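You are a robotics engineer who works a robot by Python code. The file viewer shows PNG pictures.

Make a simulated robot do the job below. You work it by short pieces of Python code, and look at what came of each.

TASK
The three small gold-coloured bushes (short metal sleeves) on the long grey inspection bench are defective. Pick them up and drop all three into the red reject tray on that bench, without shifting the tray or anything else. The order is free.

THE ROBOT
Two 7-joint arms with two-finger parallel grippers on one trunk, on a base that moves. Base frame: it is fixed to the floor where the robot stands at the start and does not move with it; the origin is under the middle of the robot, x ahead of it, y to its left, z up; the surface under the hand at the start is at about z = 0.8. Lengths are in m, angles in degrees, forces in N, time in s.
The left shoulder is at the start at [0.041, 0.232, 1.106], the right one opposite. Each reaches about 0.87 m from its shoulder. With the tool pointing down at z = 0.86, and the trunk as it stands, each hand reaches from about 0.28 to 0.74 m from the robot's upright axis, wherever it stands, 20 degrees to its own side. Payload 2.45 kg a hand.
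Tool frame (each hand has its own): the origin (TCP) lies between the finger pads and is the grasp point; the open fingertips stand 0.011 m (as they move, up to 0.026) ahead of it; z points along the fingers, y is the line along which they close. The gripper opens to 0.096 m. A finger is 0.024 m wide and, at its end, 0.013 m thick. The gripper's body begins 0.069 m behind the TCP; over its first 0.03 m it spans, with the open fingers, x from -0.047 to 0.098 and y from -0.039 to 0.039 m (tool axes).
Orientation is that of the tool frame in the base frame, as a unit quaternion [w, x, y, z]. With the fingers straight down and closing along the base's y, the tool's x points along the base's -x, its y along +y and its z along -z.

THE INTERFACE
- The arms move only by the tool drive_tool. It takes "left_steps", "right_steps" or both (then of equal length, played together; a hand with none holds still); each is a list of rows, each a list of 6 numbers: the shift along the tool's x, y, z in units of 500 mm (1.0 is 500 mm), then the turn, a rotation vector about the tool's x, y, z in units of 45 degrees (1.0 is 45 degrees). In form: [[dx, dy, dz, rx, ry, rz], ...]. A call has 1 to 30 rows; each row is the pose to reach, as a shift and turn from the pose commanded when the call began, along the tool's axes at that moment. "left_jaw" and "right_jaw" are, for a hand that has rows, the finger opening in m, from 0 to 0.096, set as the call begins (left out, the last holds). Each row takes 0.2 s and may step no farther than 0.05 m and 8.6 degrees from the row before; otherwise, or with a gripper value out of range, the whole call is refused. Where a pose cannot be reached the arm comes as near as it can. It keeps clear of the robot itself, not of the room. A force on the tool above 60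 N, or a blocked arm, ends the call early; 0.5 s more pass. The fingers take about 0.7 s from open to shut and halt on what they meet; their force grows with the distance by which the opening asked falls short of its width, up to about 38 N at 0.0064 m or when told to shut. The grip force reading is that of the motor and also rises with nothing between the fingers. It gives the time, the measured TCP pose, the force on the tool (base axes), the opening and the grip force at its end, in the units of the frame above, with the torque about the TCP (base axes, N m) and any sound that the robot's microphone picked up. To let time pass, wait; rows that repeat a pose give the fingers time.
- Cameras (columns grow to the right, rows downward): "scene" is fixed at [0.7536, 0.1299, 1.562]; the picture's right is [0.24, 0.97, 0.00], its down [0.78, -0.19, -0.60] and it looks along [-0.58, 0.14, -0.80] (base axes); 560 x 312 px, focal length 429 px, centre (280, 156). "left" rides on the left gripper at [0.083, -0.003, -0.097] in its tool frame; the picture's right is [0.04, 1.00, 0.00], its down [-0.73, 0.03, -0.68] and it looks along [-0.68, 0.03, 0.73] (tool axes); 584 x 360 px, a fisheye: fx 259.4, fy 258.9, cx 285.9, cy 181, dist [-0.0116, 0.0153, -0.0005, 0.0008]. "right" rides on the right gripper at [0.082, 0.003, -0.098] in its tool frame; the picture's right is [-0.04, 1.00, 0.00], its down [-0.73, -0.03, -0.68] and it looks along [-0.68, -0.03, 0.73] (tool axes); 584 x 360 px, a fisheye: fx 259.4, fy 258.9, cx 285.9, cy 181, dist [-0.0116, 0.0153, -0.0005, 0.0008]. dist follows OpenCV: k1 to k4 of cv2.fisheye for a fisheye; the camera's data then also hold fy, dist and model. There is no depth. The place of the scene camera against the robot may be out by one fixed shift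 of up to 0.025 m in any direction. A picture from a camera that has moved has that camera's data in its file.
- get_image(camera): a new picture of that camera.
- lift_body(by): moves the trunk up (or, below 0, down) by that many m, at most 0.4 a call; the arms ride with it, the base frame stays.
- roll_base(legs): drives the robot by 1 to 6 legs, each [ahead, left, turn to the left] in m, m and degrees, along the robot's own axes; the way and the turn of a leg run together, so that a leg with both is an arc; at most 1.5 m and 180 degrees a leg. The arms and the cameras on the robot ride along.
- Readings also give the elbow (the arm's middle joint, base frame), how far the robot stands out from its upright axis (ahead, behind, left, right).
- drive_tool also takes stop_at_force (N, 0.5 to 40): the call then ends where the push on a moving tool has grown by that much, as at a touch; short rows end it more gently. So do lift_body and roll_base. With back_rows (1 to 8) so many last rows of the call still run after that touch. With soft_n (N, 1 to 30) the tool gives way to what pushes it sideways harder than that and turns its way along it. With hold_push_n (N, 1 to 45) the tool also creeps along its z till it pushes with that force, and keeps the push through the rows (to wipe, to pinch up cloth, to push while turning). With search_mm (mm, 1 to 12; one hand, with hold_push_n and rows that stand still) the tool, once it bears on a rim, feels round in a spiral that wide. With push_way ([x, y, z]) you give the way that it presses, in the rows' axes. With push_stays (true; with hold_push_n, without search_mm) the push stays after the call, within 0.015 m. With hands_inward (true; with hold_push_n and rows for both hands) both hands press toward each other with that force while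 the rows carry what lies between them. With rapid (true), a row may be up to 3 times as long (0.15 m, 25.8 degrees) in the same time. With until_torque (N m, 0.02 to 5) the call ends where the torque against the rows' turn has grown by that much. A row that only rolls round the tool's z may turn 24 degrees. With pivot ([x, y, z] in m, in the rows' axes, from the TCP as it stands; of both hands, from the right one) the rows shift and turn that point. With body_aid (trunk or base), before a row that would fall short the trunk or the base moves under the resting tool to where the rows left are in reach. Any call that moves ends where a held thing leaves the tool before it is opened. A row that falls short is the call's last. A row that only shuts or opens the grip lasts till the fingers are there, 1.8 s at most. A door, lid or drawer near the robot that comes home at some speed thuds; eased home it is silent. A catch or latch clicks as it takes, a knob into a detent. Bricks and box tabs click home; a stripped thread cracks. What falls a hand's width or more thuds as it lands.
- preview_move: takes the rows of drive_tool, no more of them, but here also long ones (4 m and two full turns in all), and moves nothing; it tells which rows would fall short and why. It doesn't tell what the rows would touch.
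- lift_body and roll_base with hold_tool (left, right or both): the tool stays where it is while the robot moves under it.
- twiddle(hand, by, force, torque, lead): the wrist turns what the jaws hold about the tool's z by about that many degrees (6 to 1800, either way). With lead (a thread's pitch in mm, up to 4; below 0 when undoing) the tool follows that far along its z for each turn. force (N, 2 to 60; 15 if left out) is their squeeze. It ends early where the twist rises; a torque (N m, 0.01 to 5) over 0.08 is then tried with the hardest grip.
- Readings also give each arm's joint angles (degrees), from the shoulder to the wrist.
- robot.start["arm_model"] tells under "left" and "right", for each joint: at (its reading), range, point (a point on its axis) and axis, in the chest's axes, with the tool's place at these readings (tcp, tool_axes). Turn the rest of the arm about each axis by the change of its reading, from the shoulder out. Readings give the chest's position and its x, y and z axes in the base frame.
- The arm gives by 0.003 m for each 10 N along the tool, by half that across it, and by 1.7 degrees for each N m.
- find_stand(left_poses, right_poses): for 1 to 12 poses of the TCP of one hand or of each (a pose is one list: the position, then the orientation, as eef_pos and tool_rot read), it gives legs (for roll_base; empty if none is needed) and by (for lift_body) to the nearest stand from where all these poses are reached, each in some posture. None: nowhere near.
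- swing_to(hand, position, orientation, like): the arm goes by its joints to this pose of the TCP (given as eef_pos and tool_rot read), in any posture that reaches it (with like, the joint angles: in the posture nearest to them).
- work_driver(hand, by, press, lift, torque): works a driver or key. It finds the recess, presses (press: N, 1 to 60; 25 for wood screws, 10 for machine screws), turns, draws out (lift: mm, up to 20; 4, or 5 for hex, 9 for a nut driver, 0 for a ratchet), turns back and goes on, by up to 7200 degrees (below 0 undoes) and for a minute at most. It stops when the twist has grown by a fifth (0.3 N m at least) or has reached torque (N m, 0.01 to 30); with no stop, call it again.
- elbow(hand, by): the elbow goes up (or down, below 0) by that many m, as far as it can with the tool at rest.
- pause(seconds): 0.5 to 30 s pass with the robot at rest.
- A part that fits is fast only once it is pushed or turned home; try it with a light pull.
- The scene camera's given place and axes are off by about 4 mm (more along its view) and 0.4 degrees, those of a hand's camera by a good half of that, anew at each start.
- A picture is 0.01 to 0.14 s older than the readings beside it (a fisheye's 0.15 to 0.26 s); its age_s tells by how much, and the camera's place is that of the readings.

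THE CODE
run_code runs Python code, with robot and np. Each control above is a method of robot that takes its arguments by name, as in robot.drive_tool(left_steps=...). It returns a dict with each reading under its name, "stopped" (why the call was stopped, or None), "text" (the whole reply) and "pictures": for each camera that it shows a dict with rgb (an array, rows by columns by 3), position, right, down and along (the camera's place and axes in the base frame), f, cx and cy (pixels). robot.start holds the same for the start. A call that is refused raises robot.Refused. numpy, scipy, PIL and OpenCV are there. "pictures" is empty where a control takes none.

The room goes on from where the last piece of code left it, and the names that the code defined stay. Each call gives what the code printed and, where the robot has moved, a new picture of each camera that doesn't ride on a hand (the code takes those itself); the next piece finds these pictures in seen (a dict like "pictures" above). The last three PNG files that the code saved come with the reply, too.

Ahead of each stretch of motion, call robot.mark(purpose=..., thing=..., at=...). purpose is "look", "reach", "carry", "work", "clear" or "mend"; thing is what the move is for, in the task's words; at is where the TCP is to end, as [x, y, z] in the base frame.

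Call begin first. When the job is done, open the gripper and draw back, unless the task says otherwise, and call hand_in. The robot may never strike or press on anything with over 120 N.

Request:
begin()

```text
The code runs in /workdir/runs/start0.
time_s: 0.0
left_eef_pos: [0.3517, 0.4217, 1.0803]
left_tool_rot: [-0.002, -0.001, 1.0, 0.0]
left_force: [-0.4, -0.7, -0.1]
left_torque: [0.0, -0.03, 0.03]
left_gripper_width: 0.0961
left_finger_force: 0.1
left_joint angles: [126.7, 82.1, -89.9, 115.7, 108.2, -115.4, 37.7]
left_elbow: [0.1061, 0.5714, 1.1441]
right_eef_pos: [0.452, 0.0228, 1.1474]
right_tool_rot: [-0.001, 0.0, 1.0, -0.001]
right_force: [-0.6, -0.1, 0.3]
right_torque: [-0.03, 0.02, 0.01]
right_gripper_width: 0.0961
right_finger_force: 0.0
right_joint angles: [112.0, 8.2, -68.4, 81.6, -76.1, 115.2, -100.4]
right_elbow: [0.3647, -0.2548, 1.2118]
trunk travel left (down, up): [-0.275, 0.292]
robot x, y, heading: [-0.0011, -0.0003, -0.1]
stands out: [0.499, 0.275, 0.639, 0.323]
chest position: [0.0252, 0.0036, 1.1055]
chest axes: [[0.9947, -0.0003, -0.1024], [0.0, 1.0, -0.0028], [0.1024, 0.0028, 0.9947]]
at 0 s; pictures: scene
```

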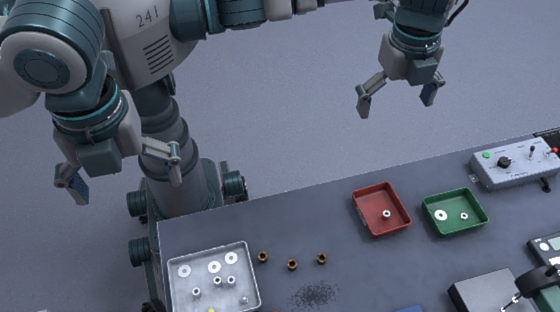

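```python
from PIL import Image
import cv2
print(robot.start.keys())
for k,v in robot.start.items():
    if k not in ('pictures','text'): print(k, v)
P={}
for c in ['scene','left','right']:
    r=robot.get_image(camera=c)
    p=r['pictures'][c]
    P[c]=p
    print(c,{k:v for k,v in p.items() if k!='rgb'})
    im=Image.fromarray(p['rgb'])
    im.resize((im.width*2,im.height*2) if c!='scene' else (im.width*3,im.height*3),Image.LANCZOS).save(f'{c}0.png')
```

```text
dict_keys(['stopped', 'text', 'time_s', 'left_eef_pos', 'left_tool_rot', 'left_force', 'left_torque', 'left_gripper_width', 'left_finger_force', 'left_joint angles', 'left_elbow', 'right_eef_pos', 'right_tool_rot', 'right_force', 'right_torque', 'right_gripper_width', 'right_finger_force', 'right_joint angles', 'right_elbow', 'trunk travel left (down, up)', 'robot x, y, heading', 'stands out', 'chest position', 'chest axes', 'pictures', 'arm_model'])
stopped None
time_s 0.0
left_eef_pos [0.3517, 0.4217, 1.0803]
left_tool_rot [-0.002, -0.001, 1.0, 0.0]
left_force [-0.4, -0.7, -0.1]
left_torque [0.0, -0.03, 0.03]
left_gripper_width 0.0961
left_finger_force 0.1
left_joint angles [126.7, 82.1, -89.9, 115.7, 108.2, -115.4, 37.7]
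left_elbow [0.1061, 0.5714, 1.1441]
right_eef_pos [0.452, 0.0228, 1.1474]
right_tool_rot [-0.001, 0.0, 1.0, -0.001]
right_force [-0.6, -0.1, 0.3]
right_torque [-0.03, 0.02, 0.01]
right_gripper_width 0.0961
right_finger_force 0.0
right_joint angles [112.0, 8.2, -68.4, 81.6, -76.1, 115.2, -100.4]
right_elbow [0.3647, -0.2548, 1.2118]
trunk travel left (down, up) [-0.275, 0.292]
robot x, y, heading [-0.0011, -0.0003, -0.1]
stands out [0.499, 0.275, 0.639, 0.323]
chest position [0.0252, 0.0036, 1.1055]
chest axes [[0.9947, -0.0003, -0.1024], [0.0, 1.0, -0.0028], [0.1024, 0.0028, 0.9947]]
arm_model {'left': {'at': [126.7, 82.1, -89.94, 115.7, 108.23, -115.43, 37.72], 'range': [[-66.0, 170.0], [-23.0, 147.0], [-147.0, 147.0], [2.0, 144.0], [-164.0, 164.0], [-115.0, 115.0], [-172.0, 172.0]], 'point': [[0.0156, 0.1583, 0.0014], [0.0156, 0.2292, 0.0016], [0.0268, 0.3312, 0.0104], [0.0772, 0.5649, 0.049], [0.1581, 0.534, 0.1098], [0.3015, 0.4145, 0.2174], [0.3073, 0.4148, 0.1627]], 'axis': [[0.0003, -1.0, -0.0028], [-0.6007, -0.0024, 0.7995], [-0.1096, -0.9903, -0.0853], [0.6015, 0.0023, -0.7988], [-0.6655, 0.5546, -0.4995], [-0.608, -0.791, -0.0684], [-0.1054, -0.005, 0.9944]], 'slides': [False, False, False, False, False, False, False], 'tcp': [0.3233, 0.4155, 0.012], 'tool_axes': [[-0.9944, 0.0, -0.1054], [-0.0005, 1.0, 0.0049], [0.1054, 0.005, -0.9944]]}, 'right': {'at': [112.05, 8.23, -68.37, 81.58, -76.14, 115.21, -100.42], 'range': [[-66.0, 170.0], [-23.0, 147.0], [-147.0, 147.0], [2.0, 144.0], [-164.0, 164.0], [-115.0, 115.0], [-172.0, 172.0]], 'point': [[0.0157, -0.1646, 0.0005], [0.0157, -0.2355, 0.0003], [0.11, -0.2504, 0.0388], [0.3295, -0.257, 0.1408], [0.3691, -0.1754, 0.1954], [0.3944, 0.0159, 0.2913], [0.4002, 0.0161, 0.2366]], 'axis': [[0.0003, -1.0, -0.0028], [0.3789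, 0.0027, -0.9254], [0.916, -0.1439, 0.3746], [-0.4009, -0.3674, 0.8392], [0.1175, 0.8879, 0.4448], [-0.9781, 0.1809, -0.1027], [0.1053, 0.0046, -0.9944]], 'slides': [False, False, False, False, False, False, False], 'tcp': [0.4161, 0.0168, 0.0858], 'tool_axes': [[-0.9944, 0.0, -0.1053], [-0.0005, 1.0, 0.0046], [0.1053, 0.0046, -0.9944]]}}
scene {'position': array([0.7536, 0.1299, 1.562 ]), 'right': array([0.241 , 0.9705, 0.    ]), 'down': array([ 0.7759, -0.1927, -0.6007]), 'along': array([-0.583 ,  0.1448, -0.7995]), 'f': 428.6, 'cx': 280.0, 'cy': 156.0, 'age_s': 0.109}
left {'position': array([0.27  , 0.4182, 1.1769]), 'right': array([-4.020e-02,  9.992e-01, -7.000e-04]), 'down': array([0.7347, 0.03  , 0.6778]), 'along': array([ 0.6773,  0.0268, -0.7353]), 'f': 259.4, 'cx': 285.9, 'cy': 181.0, 'fy': 258.9, 'dist': array([-0.0116,  0.0153, -0.0005,  0.0008]), 'model': 'fisheye', 'age_s': 0.218}
right {'position': array([0.3702, 0.0283, 1.244 ]), 'right': array([4.030e-02, 9.992e-01, 5.000e-04]), 'down': array([ 0.7341, -0.0299,  0.6783]), 'along': array([ 0.6777, -0.027 , -0.7348]), 'f': 259.4, 'cx': 285.9, 'cy': 181.0, 'fy': 258.9, 'dist': array([-0.0116,  0.0153, -0.0005,  0.0008]), 'model': 'fisheye', 'age_s': 0.184}
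at 0 s; pictures: scene0.png, left0.png, right0.png
```

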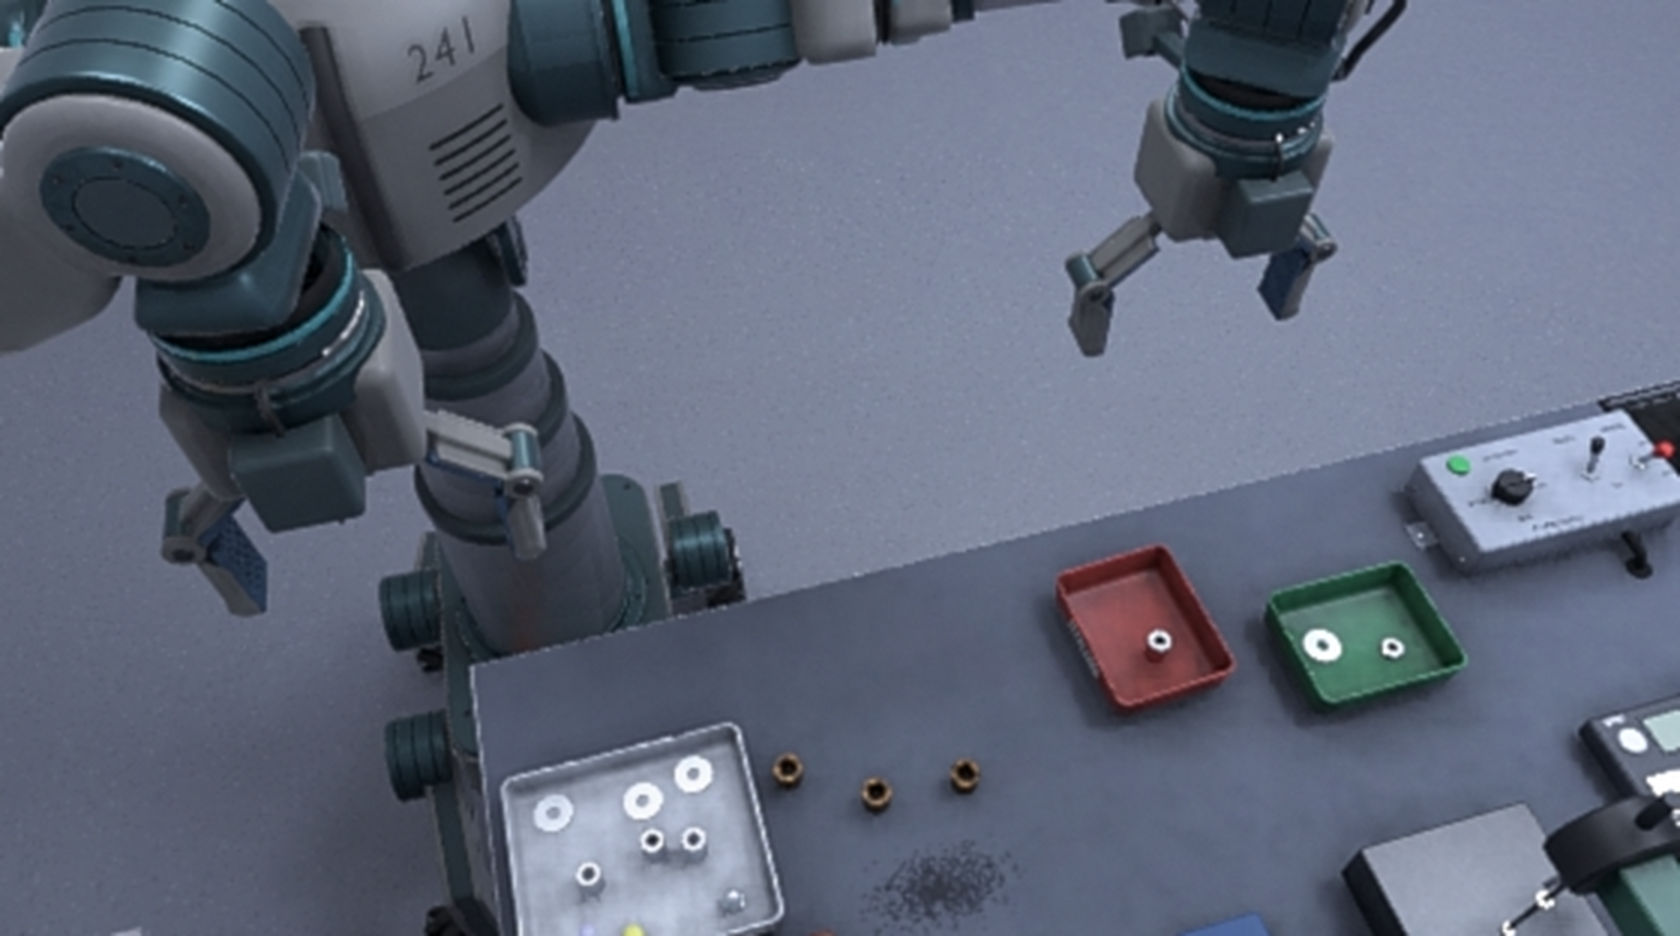

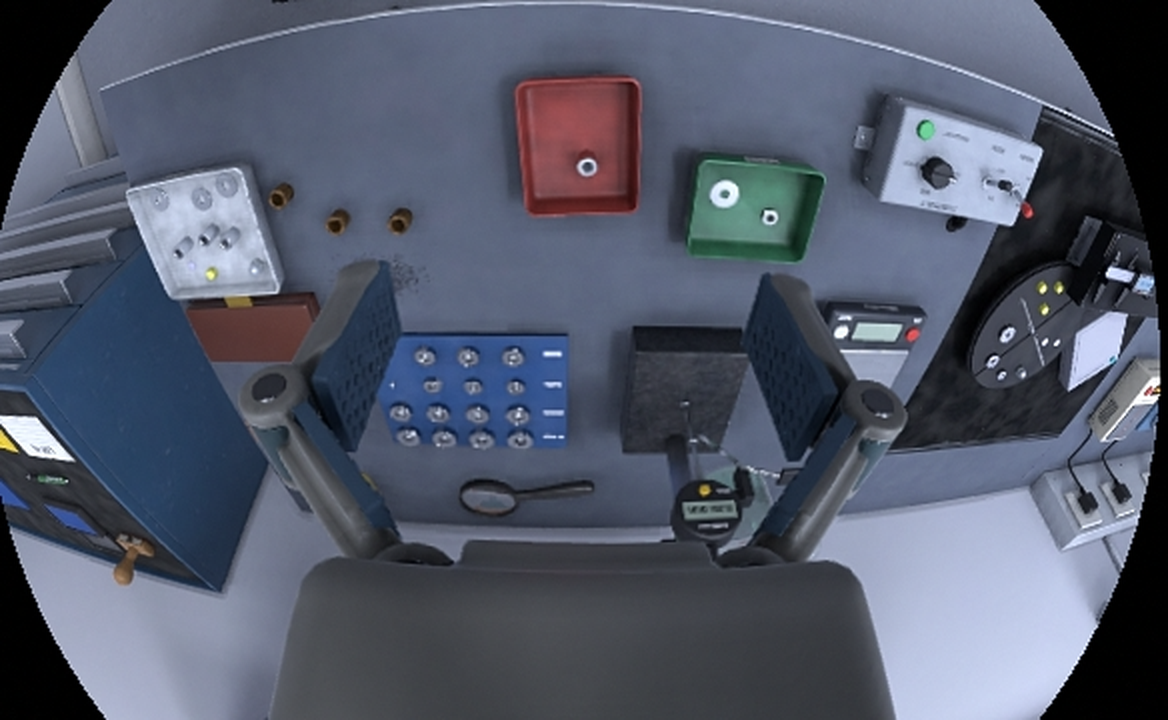

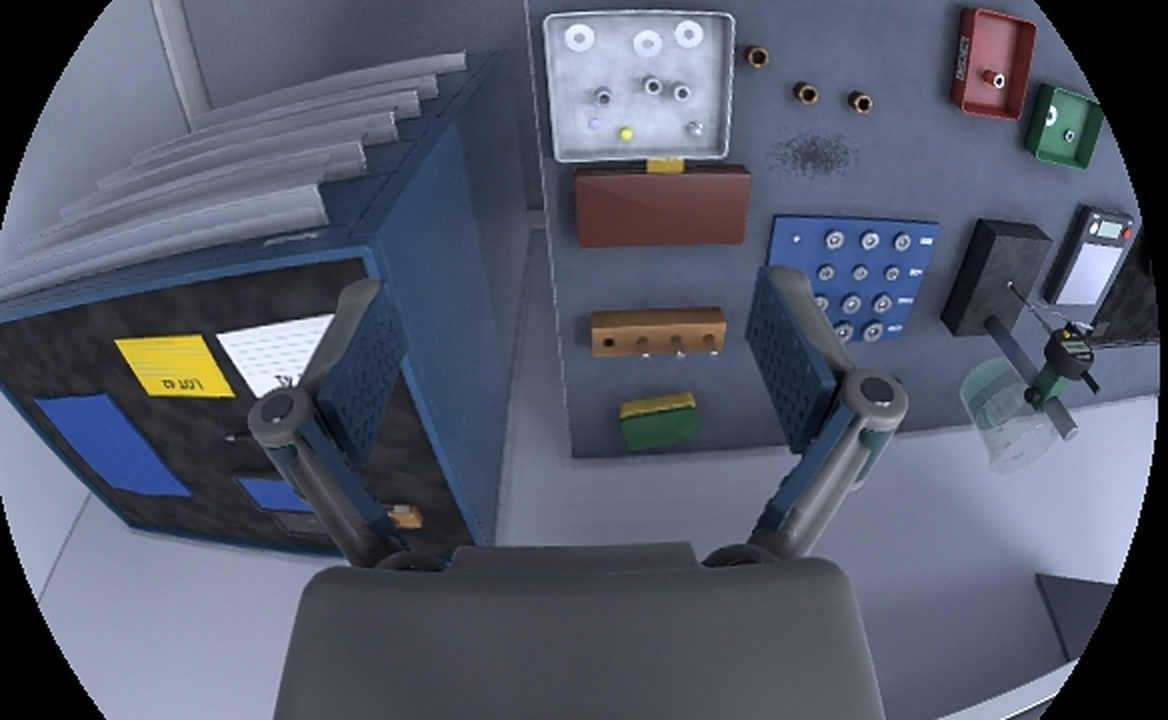

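```python
def crop(p,x0,y0,x1,y1,s,name):
    im=Image.fromarray(p['rgb']).crop((x0,y0,x1,y1)).resize(((x1-x0)*s,(y1-y0)*s),Image.BICUBIC)
    a=np.array(im).copy()
    for x in range((x0//10+1)*10,x1,10):
        X=int((x-x0+0.5)*s); cv2.line(a,(X,0),(X,8),(255,255,0),1); cv2.putText(a,str(x),(X-12,20),0,0.4,(255,255,0),1)
    for y in range((y0//10+1)*10,y1,10):
        Y=int((y-y0+0.5)*s); cv2.line(a,(0,Y),(8,Y),(255,255,0),1); cv2.putText(a,str(y),(10,Y+4),0,0.4,(255,255,0),1)
    Image.fromarray(a).save(name)
crop(P['scene'],240,235,340,285,12,'a.png')
crop(P['left'],120,80,220,130,12,'b.png')
crop(P['right'],355,15,455,65,12,'c.png')
```

```text
at 0 s; pictures: a.png, b.png, c.png
```

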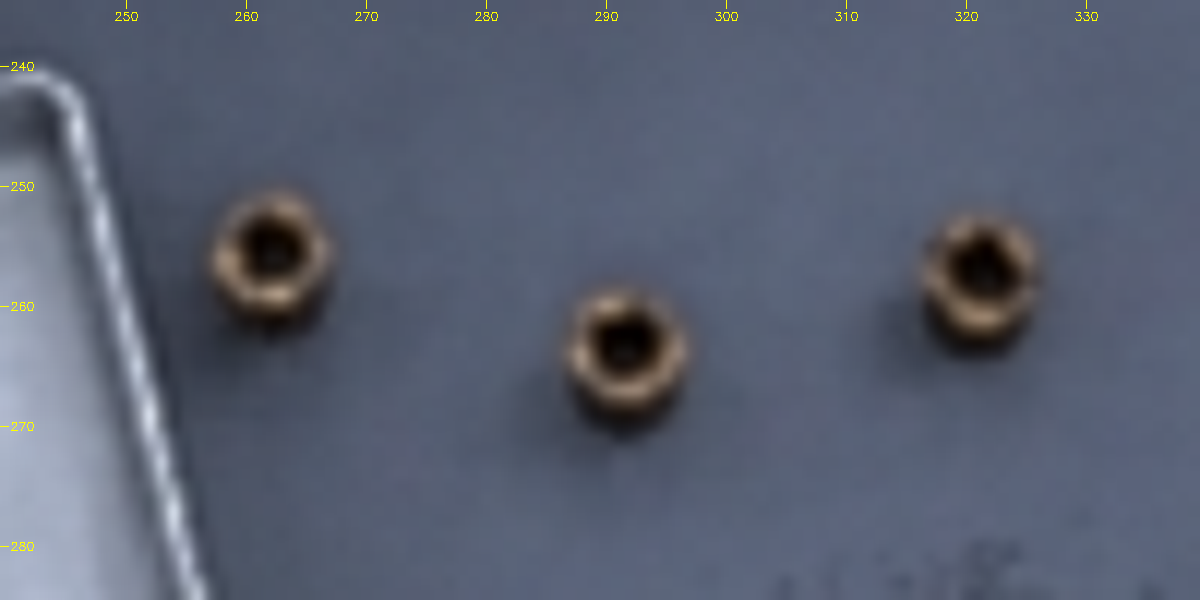

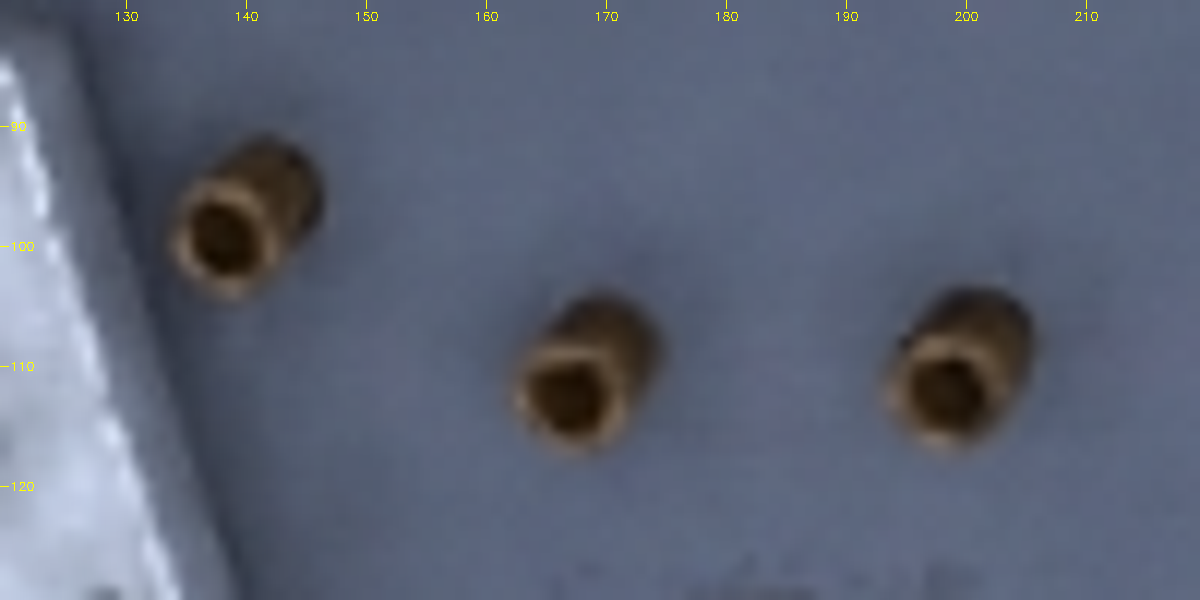

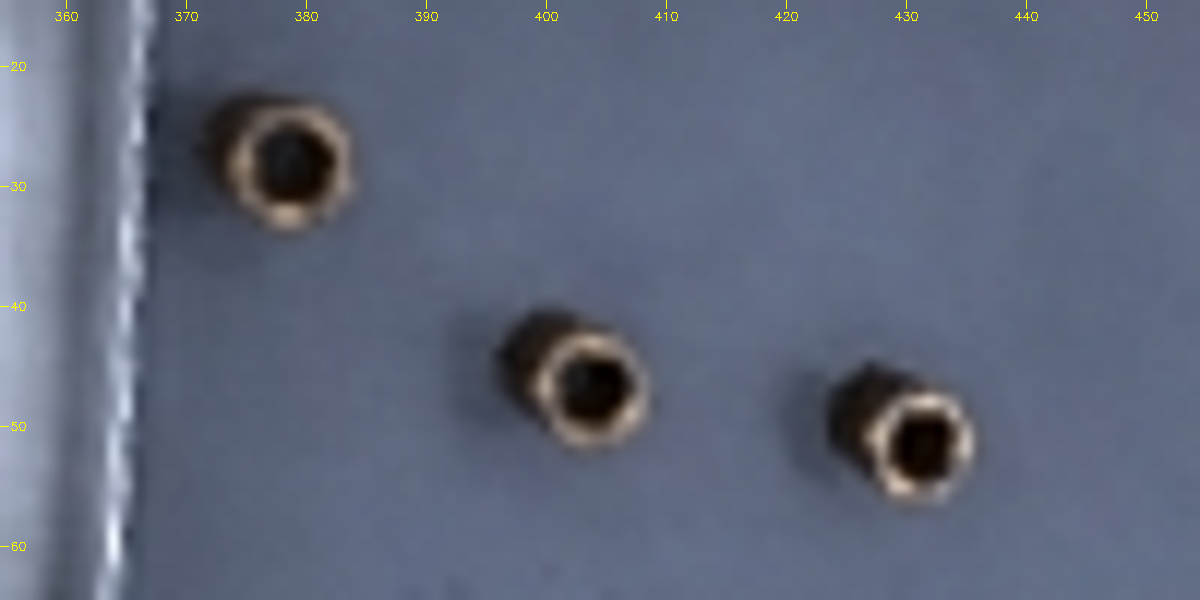

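```python
def ray(p,u,v):
    if p.get('model')=='fisheye':
        K=np.array([[p['f'],0,p['cx']],[0,p['fy'],p['cy']],[0,0,1]])
        x,y=cv2.fisheye.undistortPoints(np.array([[[u,v]]],float),K,np.array(p['dist']))[0,0]
    else:
        x,y=(u-p['cx'])/p['f'],(v-p['cy'])/p['f']
    d=x*np.array(p['right'])+y*np.array(p['down'])+np.array(p['along'])
    return np.array(p['position']),d/np.linalg.norm(d)
def proj(p,X):
    d=np.array(X)-p['position']; c=np.array([d@p['right'],d@p['down'],d@p['along']])
    if p.get('model')=='fisheye':
        r=np.hypot(c[0],c[1]); th=np.arctan2(r,c[2]); k=p['dist']
        td=th*(1+k[0]*th**2+k[1]*th**4+k[2]*th**6+k[3]*th**8)
        return np.array([p['cx']+p['f']*td*c[0]/r,p['cy']+p['fy']*td*c[1]/r])
    return np.array([p['cx']+p['f']*c[0]/c[2],p['cy']+p['f']*c[1]/c[2]])
def tri(rs):
    A=np.zeros((3,3));b=np.zeros(3)
    for o,d in rs:
        M=np.eye(3)-np.outer(d,d);A+=M;b+=M@o
    X=np.linalg.solve(A,b)
    return X,[round(float(np.linalg.norm(np.cross(X-o,d))),4) for o,d in rs]
def onz(p,u,v,z):
    o,d=ray(p,u,v);return o+d*(z-o[2])/d[2]
def cp(x0,y0,s,X,Y): return (x0+X/s-0.5,y0+Y/s-0.5)
S=[cp(240,235,12,*a) for a in [(272,251),(627,346),(982,272)]]
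L=[cp(120,80,12,*a) for a in [(226,239),(571,397),(948,394)]]
Rr=[cp(355,15,12,*a) for a in [(292,164),(593,389),(921,446)]]
np.set_printoptions(precision=4,suppress=True)
for i in range(3):
    print(i,tri([ray(P['left'],*L[i]),ray(P['right'],*Rr[i])]), tri([ray(P['left'],*L[i]),ray(P['right'],*Rr[i]),ray(P['scene'],*S[i])]))
    print('   scene at z .82',onz(P['scene'],*S[i],0.82))
crop(P['scene'],335,170,435,250,10,'a.png')
crop(P['left'],240,25,340,120,10,'b.png')
crop(P['right'],455,0,555,80,10,'c.png')
```

```text
0 (array([0.431 , 0.1781, 0.8132]), [0.0013, 0.0013]) (array([0.4288, 0.178 , 0.817 ]), [0.002, 0.003, 0.0029])
   scene at z .82 [0.4271 0.1771 0.82  ]
1 (array([0.4597, 0.2278, 0.8131]), [0.0015, 0.0015]) (array([0.4571, 0.2273, 0.8172]), [0.0022, 0.0032, 0.003])
   scene at z .82 [0.4551 0.2261 0.82  ]
2 (array([0.4615, 0.2844, 0.8129]), [0.0015, 0.0015]) (array([0.4587, 0.2834, 0.8173]), [0.0023, 0.0034, 0.0031])
   scene at z .82 [0.4567 0.282  0.82  ]
at 0 s; pictures: a.png, b.png, c.png
```

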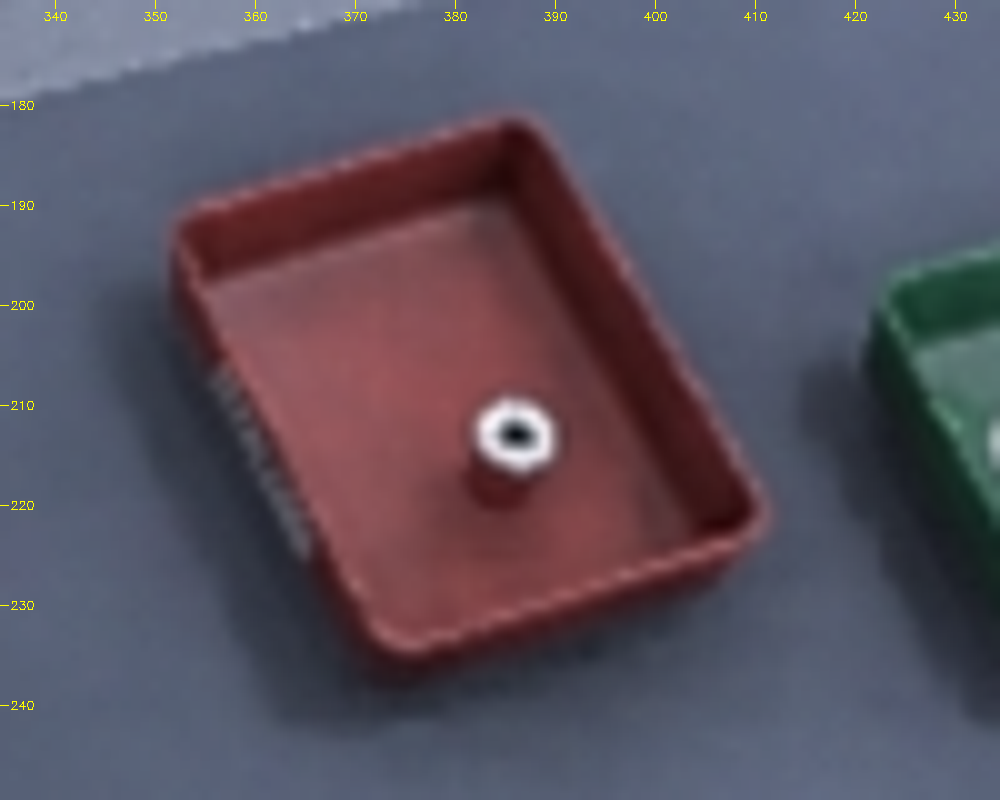

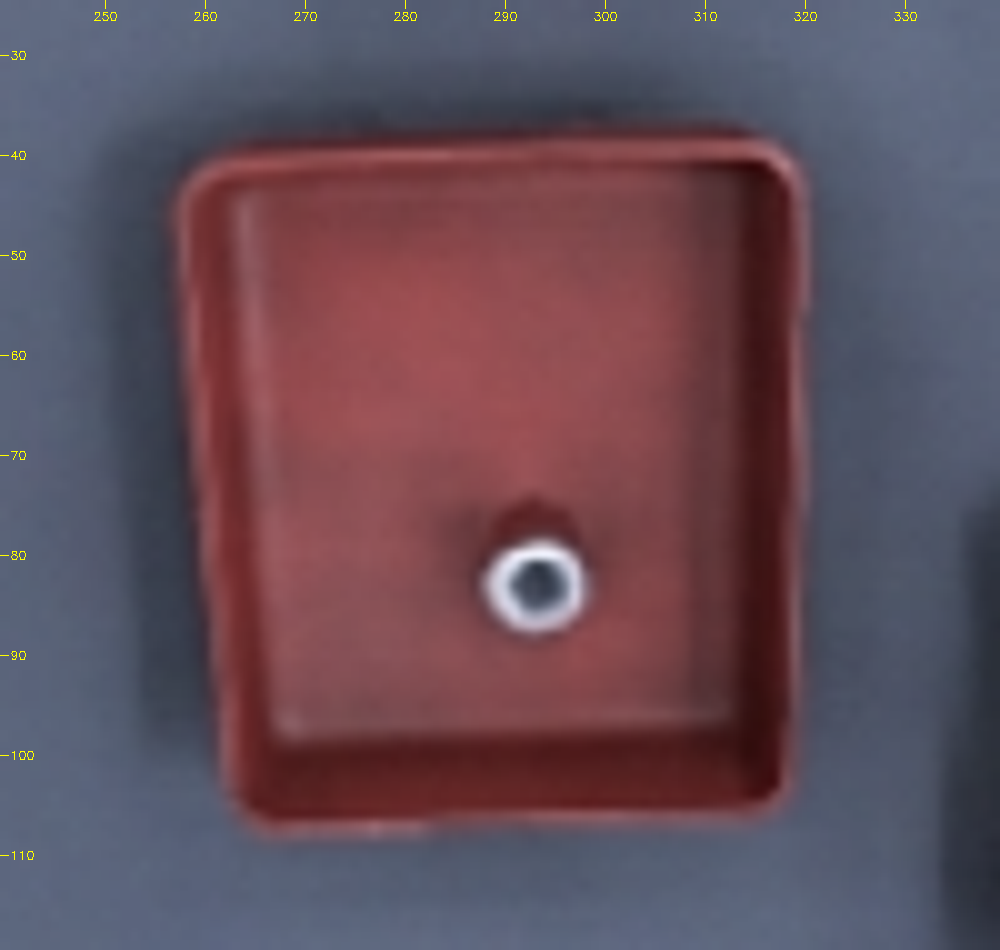

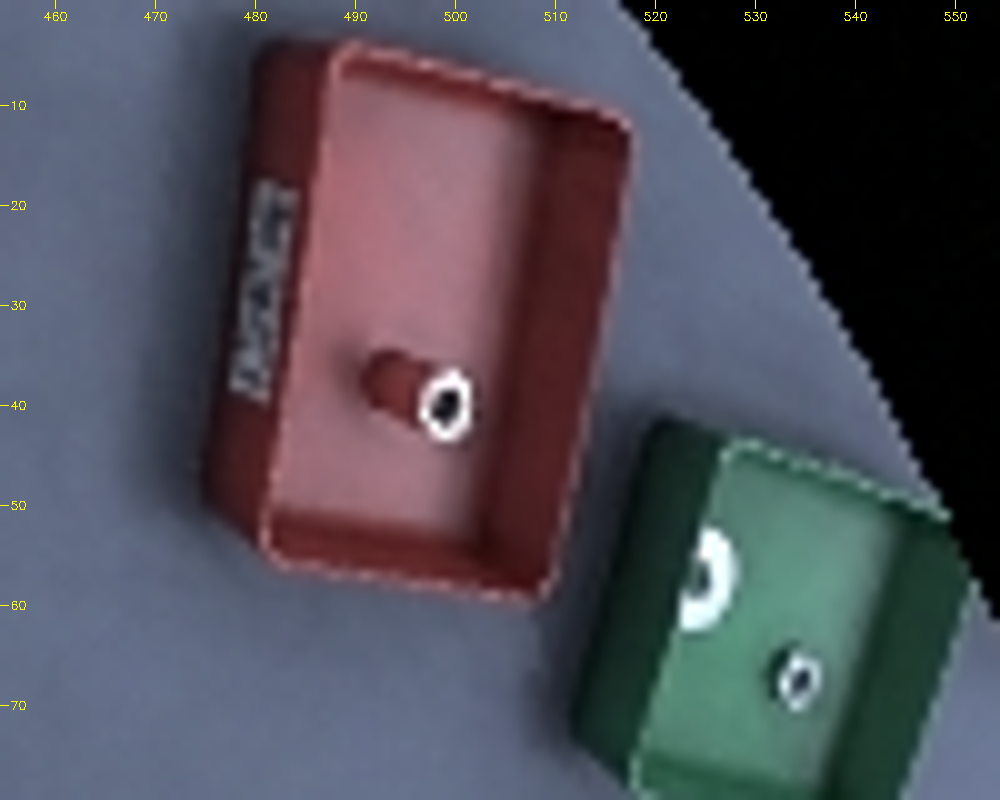

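```python
def T(l,r,s=None):
    a=tri([ray(P['left'],*l),ray(P['right'],*r)])
    b=tri([ray(P['left'],*l),ray(P['right'],*r),ray(P['scene'],*s)]) if s else None
    return a,b
cs=[((185,175),(342,52),(178,225)),((790,160),(627,120),(525,122)),((782,805),(545,597),(762,520)),((240,815),(270,560),(395,645)),((537,586),(447,405),(516,434))]
for l,r,s in cs:
    print(T(cp(240,25,10,*l),cp(455,0,10,*r),cp(335,170,10,*s)))
# bush bottoms
Lb=[cp(120,80,12,*a) for a in [(272,193),(608,346),(981,342)]]
Rb=[cp(355,15,12,*a) for a in [(260,147),(551,362),(878,419)]]
for i in range(3): print('bot',T(Lb[i],Rb[i]))
# diameter
for i,(u,v) in enumerate(Rr):
    a=onz(P['right'],u,v-5.1,0.815);b=onz(P['right'],u,v+5.1,0.815);print(np.linalg.norm(a-b))
# steel tray edge
for X,Y in [(143,20),(135,200),(122,400),(113,560)]:
    print('steel', onz(P['right'],*cp(355,15,12,X,Y),0.815))
# bench corner
print(tri([ray(P['left'],101/2-.5,91/2-.5),ray(P['scene'],472/3-.5,665/3-.5)]))
crop(P['left'],50,65,170,165,9,'a.png')
crop(P['right'],260,0,400,100,9,'b.png')
crop(P['scene'],150,215,290,312,9,'c.png')
```

```text
((array([0.3464, 0.3846, 0.8263]), [0.0022, 0.0022]), (array([0.3451, 0.3829, 0.8298]), [0.0021, 0.0036, 0.0027]))
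((array([0.3401, 0.4644, 0.824 ]), [0.0011, 0.0011]), (array([0.3385, 0.461 , 0.8291]), [0.0025, 0.003, 0.0031]))
((array([0.4401, 0.473 , 0.8243]), [0.002, 0.002]), (array([0.4363, 0.4686, 0.8311]), [0.0031, 0.0046, 0.0036]))
((array([0.4459, 0.3923, 0.8258]), [0.0031, 0.0031]), (array([0.4432, 0.3903, 0.8302]), [0.0029, 0.0047, 0.0027]))
((array([0.4077, 0.4345, 0.821 ]), [0.0017, 0.0017]), (array([0.405 , 0.4316, 0.8264]), [0.0024, 0.0039, 0.0031]))
bot ((array([0.4309, 0.1782, 0.7984]), [0.0014, 0.0014]), None)
bot ((array([0.4595, 0.2275, 0.7977]), [0.0014, 0.0014]), None)
bot ((array([0.4614, 0.2849, 0.7976]), [0.0016, 0.0016]), None)
0.01792888709101847
0.018923571673299458
0.019746581565502963
steel [0.4132 0.1552 0.815 ]
steel [0.4392 0.1557 0.815 ]
steel [0.4688 0.1559 0.815 ]
steel [0.4931 0.1566 0.815 ]
(array([ 0.2989, -0.0086,  0.8006]), [0.0019, 0.0019])
at 0 s; pictures: a.png, b.png, c.png
```

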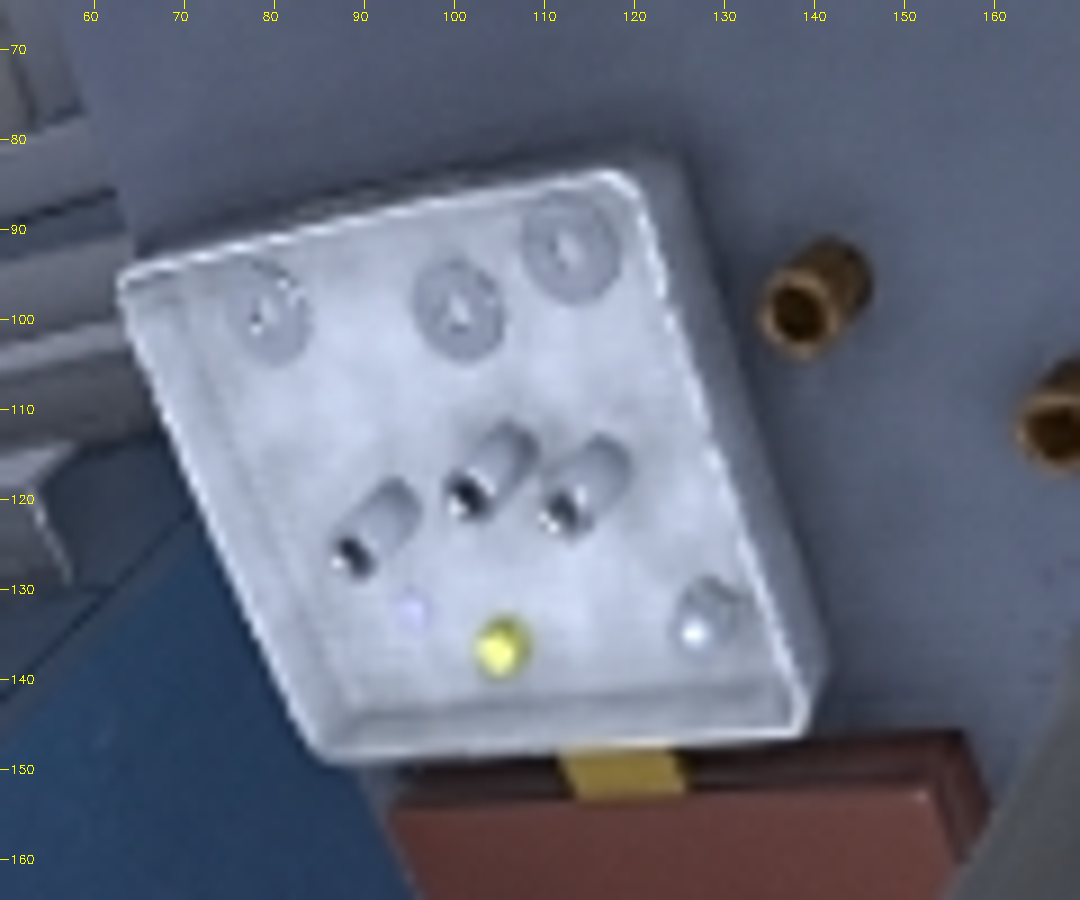

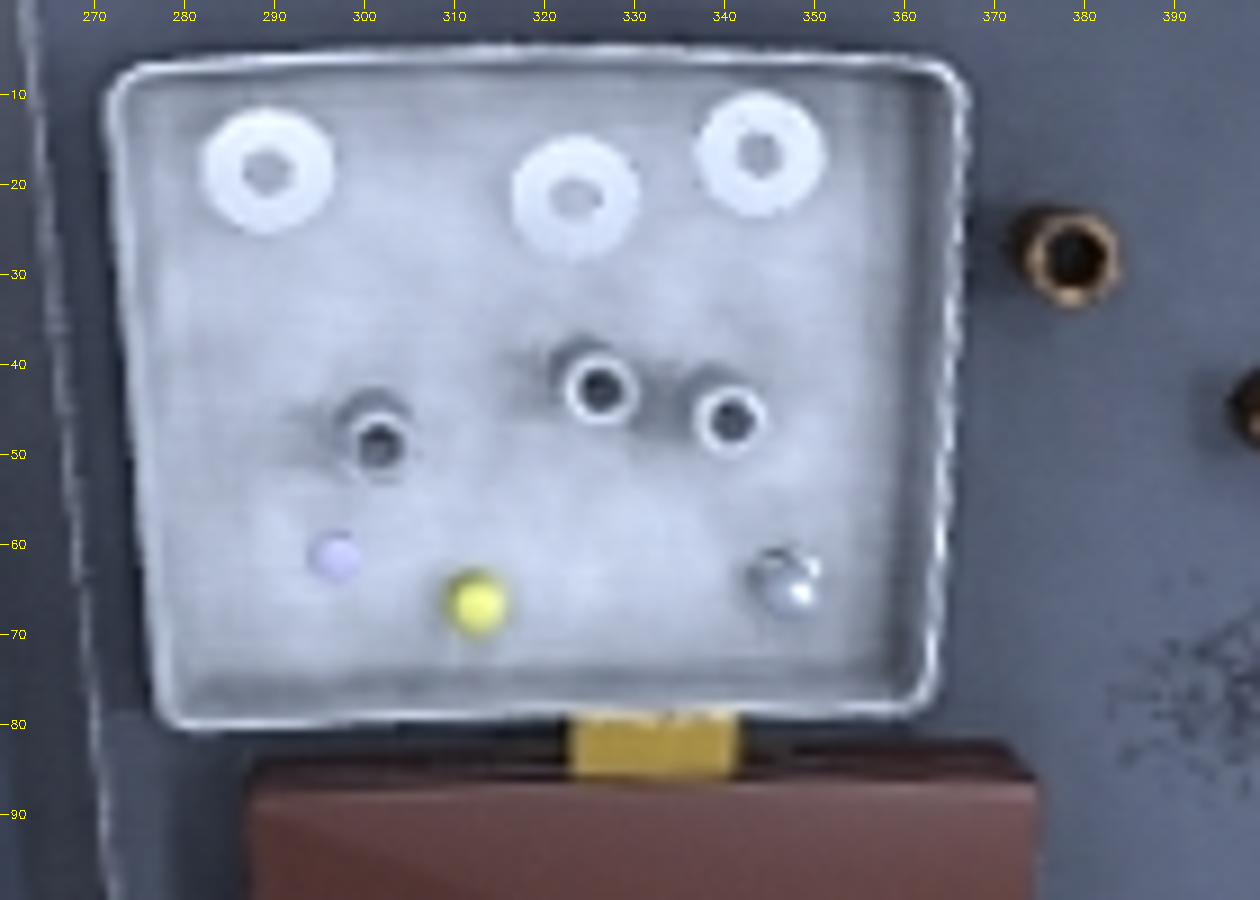

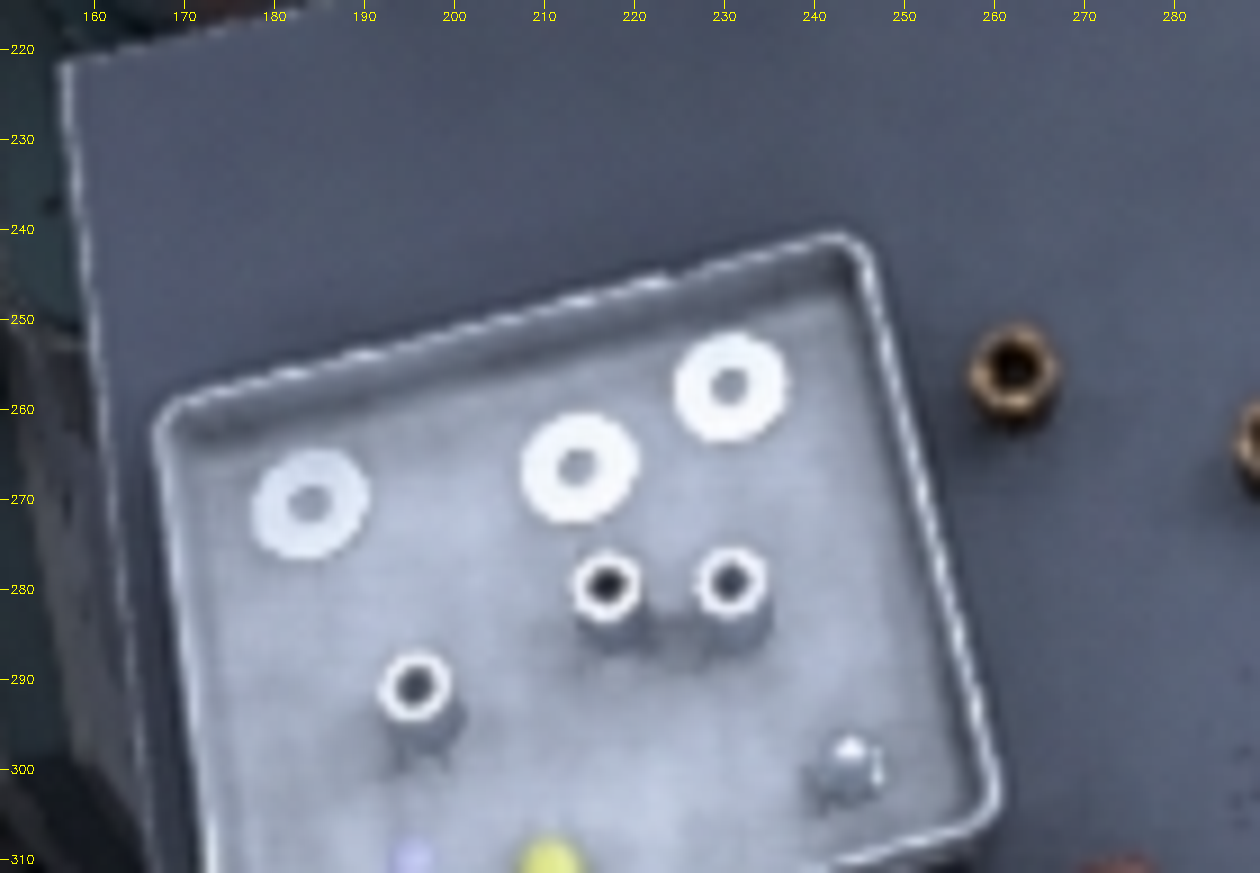

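```python
from scipy.spatial.transform import Rotation as Rot, Slerp
pl=P['left']
print('rim')
for n,(X,Y) in dict(n1=(260,163),n2=(720,148),r1=(803,240),r2=(792,740),f1=(700,817),f2=(300,828),l1=(226,740),l2=(183,250)).items():
    print(n,onz(pl,*cp(240,25,10,X,Y),0.828))
print('floor')
for X,Y in [(236,200),(738,180),(735,722),(275,745)]:
    print(onz(pl,*cp(240,25,10,X,Y),0.802))
print('spacer',onz(pl,*cp(240,25,10,537,586),0.822),np.linalg.norm(onz(pl,*cp(240,25,10,487,586),0.822)-onz(pl,*cp(240,25,10,587,586),0.822)), onz(pl,*cp(240,25,10,534,545),0.802))
for i in range(3): print(onz(pl,*L[i],0.816),onz(P['right'],*Rr[i],0.816))
def q2R(q): return Rot.from_quat([q[1],q[2],q[3],q[0]])
def R2q(R):
    q=R.as_quat();return [q[3],q[0],q[1],q[2]]
R0=q2R([0,0,1,0])
def Ry(yaw): return Rot.from_euler('z',yaw,degrees=True)*R0
cmd=dict(p=np.array(robot.start['left_eef_pos']),R=q2R(robot.start['left_tool_rot']))
def row(p,R):
    return list(cmd['R'].inv().apply(np.array(p)-cmd['p'])/0.5)+list((cmd['R'].inv()*R).as_rotvec(degrees=True)/45)
for yaw in (90,-90,0):
    rows=[row([0.46,0.284,0.90],Ry(yaw)),row([0.46,0.284,0.83],Ry(yaw)),row([0.43,0.284,0.89],Ry(yaw)),row([0.37,0.43,0.89],Ry(yaw)),row([0.37,0.43,0.83],Ry(yaw)),row([0.37,0.43,0.89],Ry(yaw)),row([0.43,0.178,0.89],Ry(yaw)),row([0.43,0.178,0.83],Ry(yaw))]
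    r=robot.preview_move(left_steps=rows)
    print(yaw,r['text'])
```

```text
rim
n1 [0.3421 0.3941 0.828 ]
n2 [0.3374 0.4542 0.828 ]
r1 [0.3495 0.4663 0.828 ]
r2 [0.4254 0.4722 0.828 ]
f1 [0.4391 0.4598 0.828 ]
f2 [0.4435 0.4006 0.828 ]
l1 [0.4291 0.3897 0.828 ]
l2 [0.3546 0.384  0.828 ]
floor
[0.3532 0.389  0.802 ]
[0.347  0.4598 0.802 ]
[0.4345 0.4669 0.802 ]
[0.4417 0.3953 0.802 ]
spacer [0.4055 0.4339 0.822 ] 0.01433415960390651 [0.4064 0.434  0.802 ]
[0.4284 0.1797 0.816 ] [0.4318 0.1776 0.816 ]
[0.4566 0.2291 0.816 ] [0.4605 0.227  0.816 ]
[0.4583 0.2853 0.816 ] [0.4623 0.2833 0.816 ]
90 every row is in reach
-90 every row is in reach
0 every row is in reach
at 0 s; pictures: scene
```

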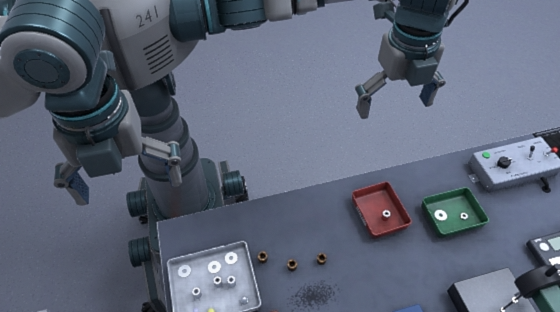

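```python
from scipy.optimize import differential_evolution
def rect_pts(c,yaw,a0,a1,h):
    t=np.radians(yaw); cl=np.array([-np.sin(t),np.cos(t)]); w=np.array([np.cos(t),np.sin(t)])
    return [c+s*a*cl+k*h*w for s in(-1,1) for a in(a0,a1) for k in(-1,1)],cl,w
def clear(c,yaw,obs):
    pts,cl,w=rect_pts(c,yaw,0.009,0.028,0.012)
    m=min(min(0.048-abs(p[0]),0.038-abs(p[1])) for p in pts)
    for o,r in obs:
        d=o-c; a=abs(d@cl); b=abs(d@w)
        m=min(m,np.hypot(max(a-0.028,0.009-a,0),max(b-0.012,0))-r, np.linalg.norm(d)-r-0.009)
    return m
sp=(np.array([0.0155,0.005]),0.0072)
def f(x,yaws=None,ret=False):
    obs=[sp];ms=[]
    for i in range(3):
        c=np.array(x[2*i:2*i+2]);y=yaws[i] if yaws else x[6+i]
        ms.append(clear(c,y,obs));obs.append((c,0.009))
    return ms if ret else -min(ms)-0.05*sum(ms)
for yaws in [(0,0,90),(90,90,90),(0,90,90),(90,0,0),(0,0,0),None]:
    b=[(-0.04,0.04),(-0.03,0.03)]*3+([] if yaws else [(-90,90)]*3)
    r=differential_evolution(f,b,args=(yaws,),seed=1,maxiter=120,popsize=12,tol=1e-4,polish=False)
    print(yaws,r.x,np.array(f(r.x,yaws,True)))
```

```text
(0, 0, 90) [-0.0295  0.0035 -0.0057  0.005   0.0093 -0.021 ] [0.0065 0.005  0.005 ]
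(90, 90, 90) [ 0.019  -0.0208 -0.0181  0.0241 -0.019  -0.0128] [0.001  0.0019 0.001 ]
(0, 90, 90) [-0.026   0.      0.0136  0.0236  0.0142 -0.0202] [0.01   0.0024 0.0058]
(90, 0, 0) [ 0.0106 -0.0198  0.0338  0.007  -0.0228 -0.    ] [0.0062 0.0022 0.01  ]
(0, 0, 0) [-0.026   0.     -0.0052  0.0011  0.0338  0.003 ] [0.01   0.0029 0.0022]
None [ -0.0062   0.0044  -0.0037  -0.0203  -0.0302   0.0041   0.7951 -89.4366
  -0.1623] [0.0054 0.0054 0.0056]
at 0 s; pictures: none, as the robot has not moved
```

```python
from scipy.interpolate import CubicSpline
def rounded(pts,rad=0.03):
    pts=[np.array(p,float) for p in pts]; out=[pts[0]]
    for i in range(1,len(pts)-1):
        a,b,c=pts[i-1],pts[i],pts[i+1]
        la,lc=np.linalg.norm(b-a),np.linalg.norm(c-b)
        ra=min(rad,la*(0.5 if i>1 else 0.7)); rc=min(rad,lc*(0.5 if i<len(pts)-2 else 0.7))
        s=b+(a-b)*ra/la; e=b+(c-b)*rc/lc
        for t in np.linspace(0,1,15): out.append((1-t)**2*s+2*t*(1-t)*b+t*t*e)
    out.append(pts[-1]); return np.array(out)
def plan(wps,R1=None,vmax=0.04,rad=0.03,turn=(0,1),nmin=3):
    path=rounded([cmd['p']]+list(wps),rad)
    s=np.r_[0,np.cumsum(np.linalg.norm(np.diff(path,axis=0),axis=1))]
    R1=cmd['R'] if R1 is None else R1
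    sl=Slerp([0,1],Rot.concatenate([cmd['R'],R1]))
    for n in range(nmin,31):
        t=np.arange(n+1)/n
        tt=np.linspace(0,1,401); v=np.minimum(1,np.minimum(tt/0.25+0.1,(1-tt)/0.35+0.05)); cs=np.cumsum(v); cs=(cs-cs[0])/(cs[-1]-cs[0])
        u=np.interp(t,tt,cs)
        ps=np.array([np.interp(u*s[-1],s,path[:,k]) for k in range(3)]).T
        w=np.clip((u-turn[0])/(turn[1]-turn[0]),0,1); Rs=sl(w)
        dp=np.linalg.norm(np.diff(ps,axis=0),axis=1).max(); da=np.degrees((Rs[:-1].inv()*Rs[1:]).magnitude()).max()
        if dp<=vmax and da<=8.2: break
    return ps[1:],Rs[1:]
def show(r):
    print({k:r[k] for k in ['stopped','time_s','left_eef_pos','left_tool_rot','left_force','left_gripper_width','left_finger_force','left_joint angles','left_elbow']})
def go(wps,R1=None,jaw=None,stop=None,**kw):
    ps,Rs=plan(wps,R1,**kw)
    rows=[row(p,Rs[i]) for i,p in enumerate(ps)]
    a=dict(left_steps=rows)
    if jaw is not None:a['left_jaw']=jaw
    if stop: a['stop_at_force']=stop
    r=robot.drive_tool(**a)
    if r['stopped']: cmd.update(p=np.array(r['left_eef_pos']),R=q2R(r['left_tool_rot']))
    else: cmd.update(p=ps[-1],R=Rs[-1])
    print(len(rows),'rows');show(r);return r
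def jaw(w):
    r=robot.drive_tool(left_steps=[[0]*6],left_jaw=w);show(r);return r
def pic(name='l.png',cam='left',s=2):
    p=robot.get_image(camera=cam)['pictures'][cam]
    im=Image.fromarray(p['rgb']);im.resize((im.width*s,im.height*s),Image.LANCZOS).save(name);return p
B=[np.array([0.4305,0.1783]),np.array([0.459,0.2278]),np.array([0.4605,0.2843])]
robot.mark(purpose='reach',thing='first gold-coloured bush',at=[0.4605,0.2843,0.829])
r=go([[*B[2],0.93],[*B[2],0.868]],Ry(4.4),jaw=0.04,rad=0.06)
p1=pic()
for b in B: print(proj(p1,[*b,0.816]))
```

```text
10 rows
{'stopped': None, 'time_s': 3.2, 'left_eef_pos': [0.4611, 0.2812, 0.8733], 'left_tool_rot': [0.001, -0.036, 0.999, 0.002], 'left_force': [0.2, 0.1, 0.2], 'left_gripper_width': 0.0404, 'left_finger_force': 0.0, 'left_joint angles': [103.7, 59.0, -102.9, 112.6, 90.9, -82.7, 57.2], 'left_elbow': [0.2437, 0.511, 1.1236]}
[137.5962  66.9833]
[208.5761 105.5091]
[292.4771 113.5357]
at 3 s; pictures: scene, l.png
```

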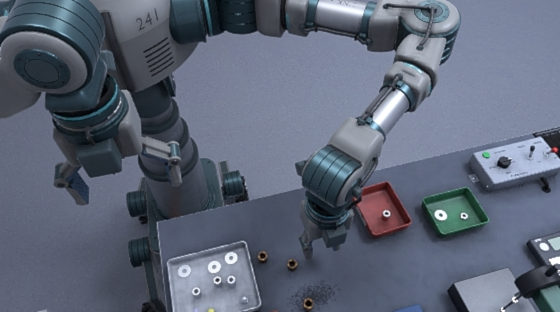

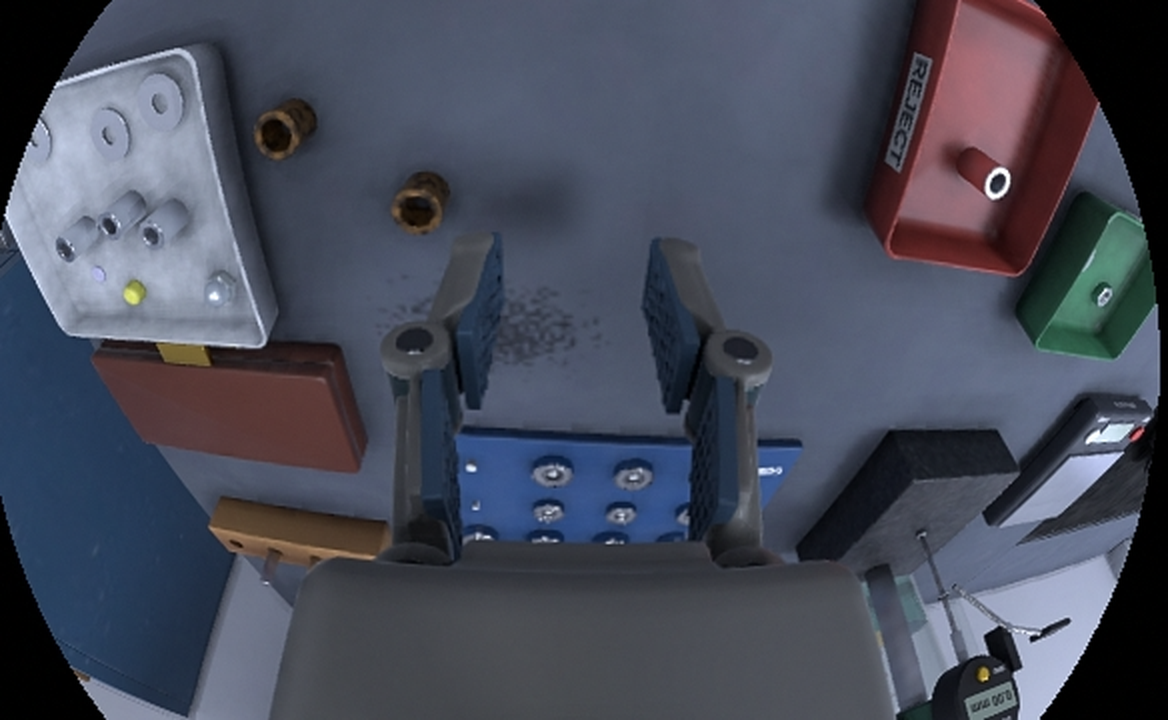

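```python
print(r['text'])
rr=robot.get_image(camera='scene'); ps=rr['pictures']['scene']; print(rr['text'])
pr=robot.get_image(camera='right')['pictures']['right']
p1b=robot.get_image(camera='left')['pictures']['left']
crop(ps,240,220,380,312,9,'a.png')
crop(pr,340,0,500,130,7,'b.png')
crop(p1b,170,70,350,260,6,'c.png')
print(p1['position'],p1b['position'])
```

```text
time_s: 3.2
left_eef_pos: [0.4611, 0.2812, 0.8733]
left_tool_rot: [0.001, -0.036, 0.999, 0.002]
left_force: [0.2, 0.1, 0.2]
left_torque: [-0.01, 0.0, 0.0]
left_gripper_width: 0.0404
left_finger_force: 0.0
left_joint angles: [103.7, 59.0, -102.9, 112.6, 90.9, -82.7, 57.2]
left_elbow: [0.2437, 0.511, 1.1236]
right_eef_pos: [0.4521, 0.0228, 1.1476]
right_tool_rot: [-0.001, 0.0, 1.0, -0.001]
right_force: [-0.3, 0.0, 0.2]
right_torque: [0.01, 0.06, 0.0]
right_gripper_width: 0.0961
right_finger_force: 0.1
right_joint angles: [112.7, 7.9, -68.1, 81.1, -75.9, 115.7, -100.3]
right_elbow: [0.3684, -0.251, 1.2125]
left joints allow a turn about the tool's z of: [220.0, -110.0]
trunk travel left (down, up): [-0.275, 0.292]
robot x, y, heading: [-0.0011, -0.0003, -0.1]
stands out: [0.513, 0.275, 0.587, 0.322]
chest position: [0.0255, 0.0018, 1.1029]
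chest axes: [[0.9943, -0.0002, -0.107], [0.0, 1.0, -0.0021], [0.107, 0.0021, 0.9943]]
taken
[0.3799 0.2708 0.9696] [0.3799 0.2708 0.9696]
at 3 s; pictures: a.png, b.png, c.png
```

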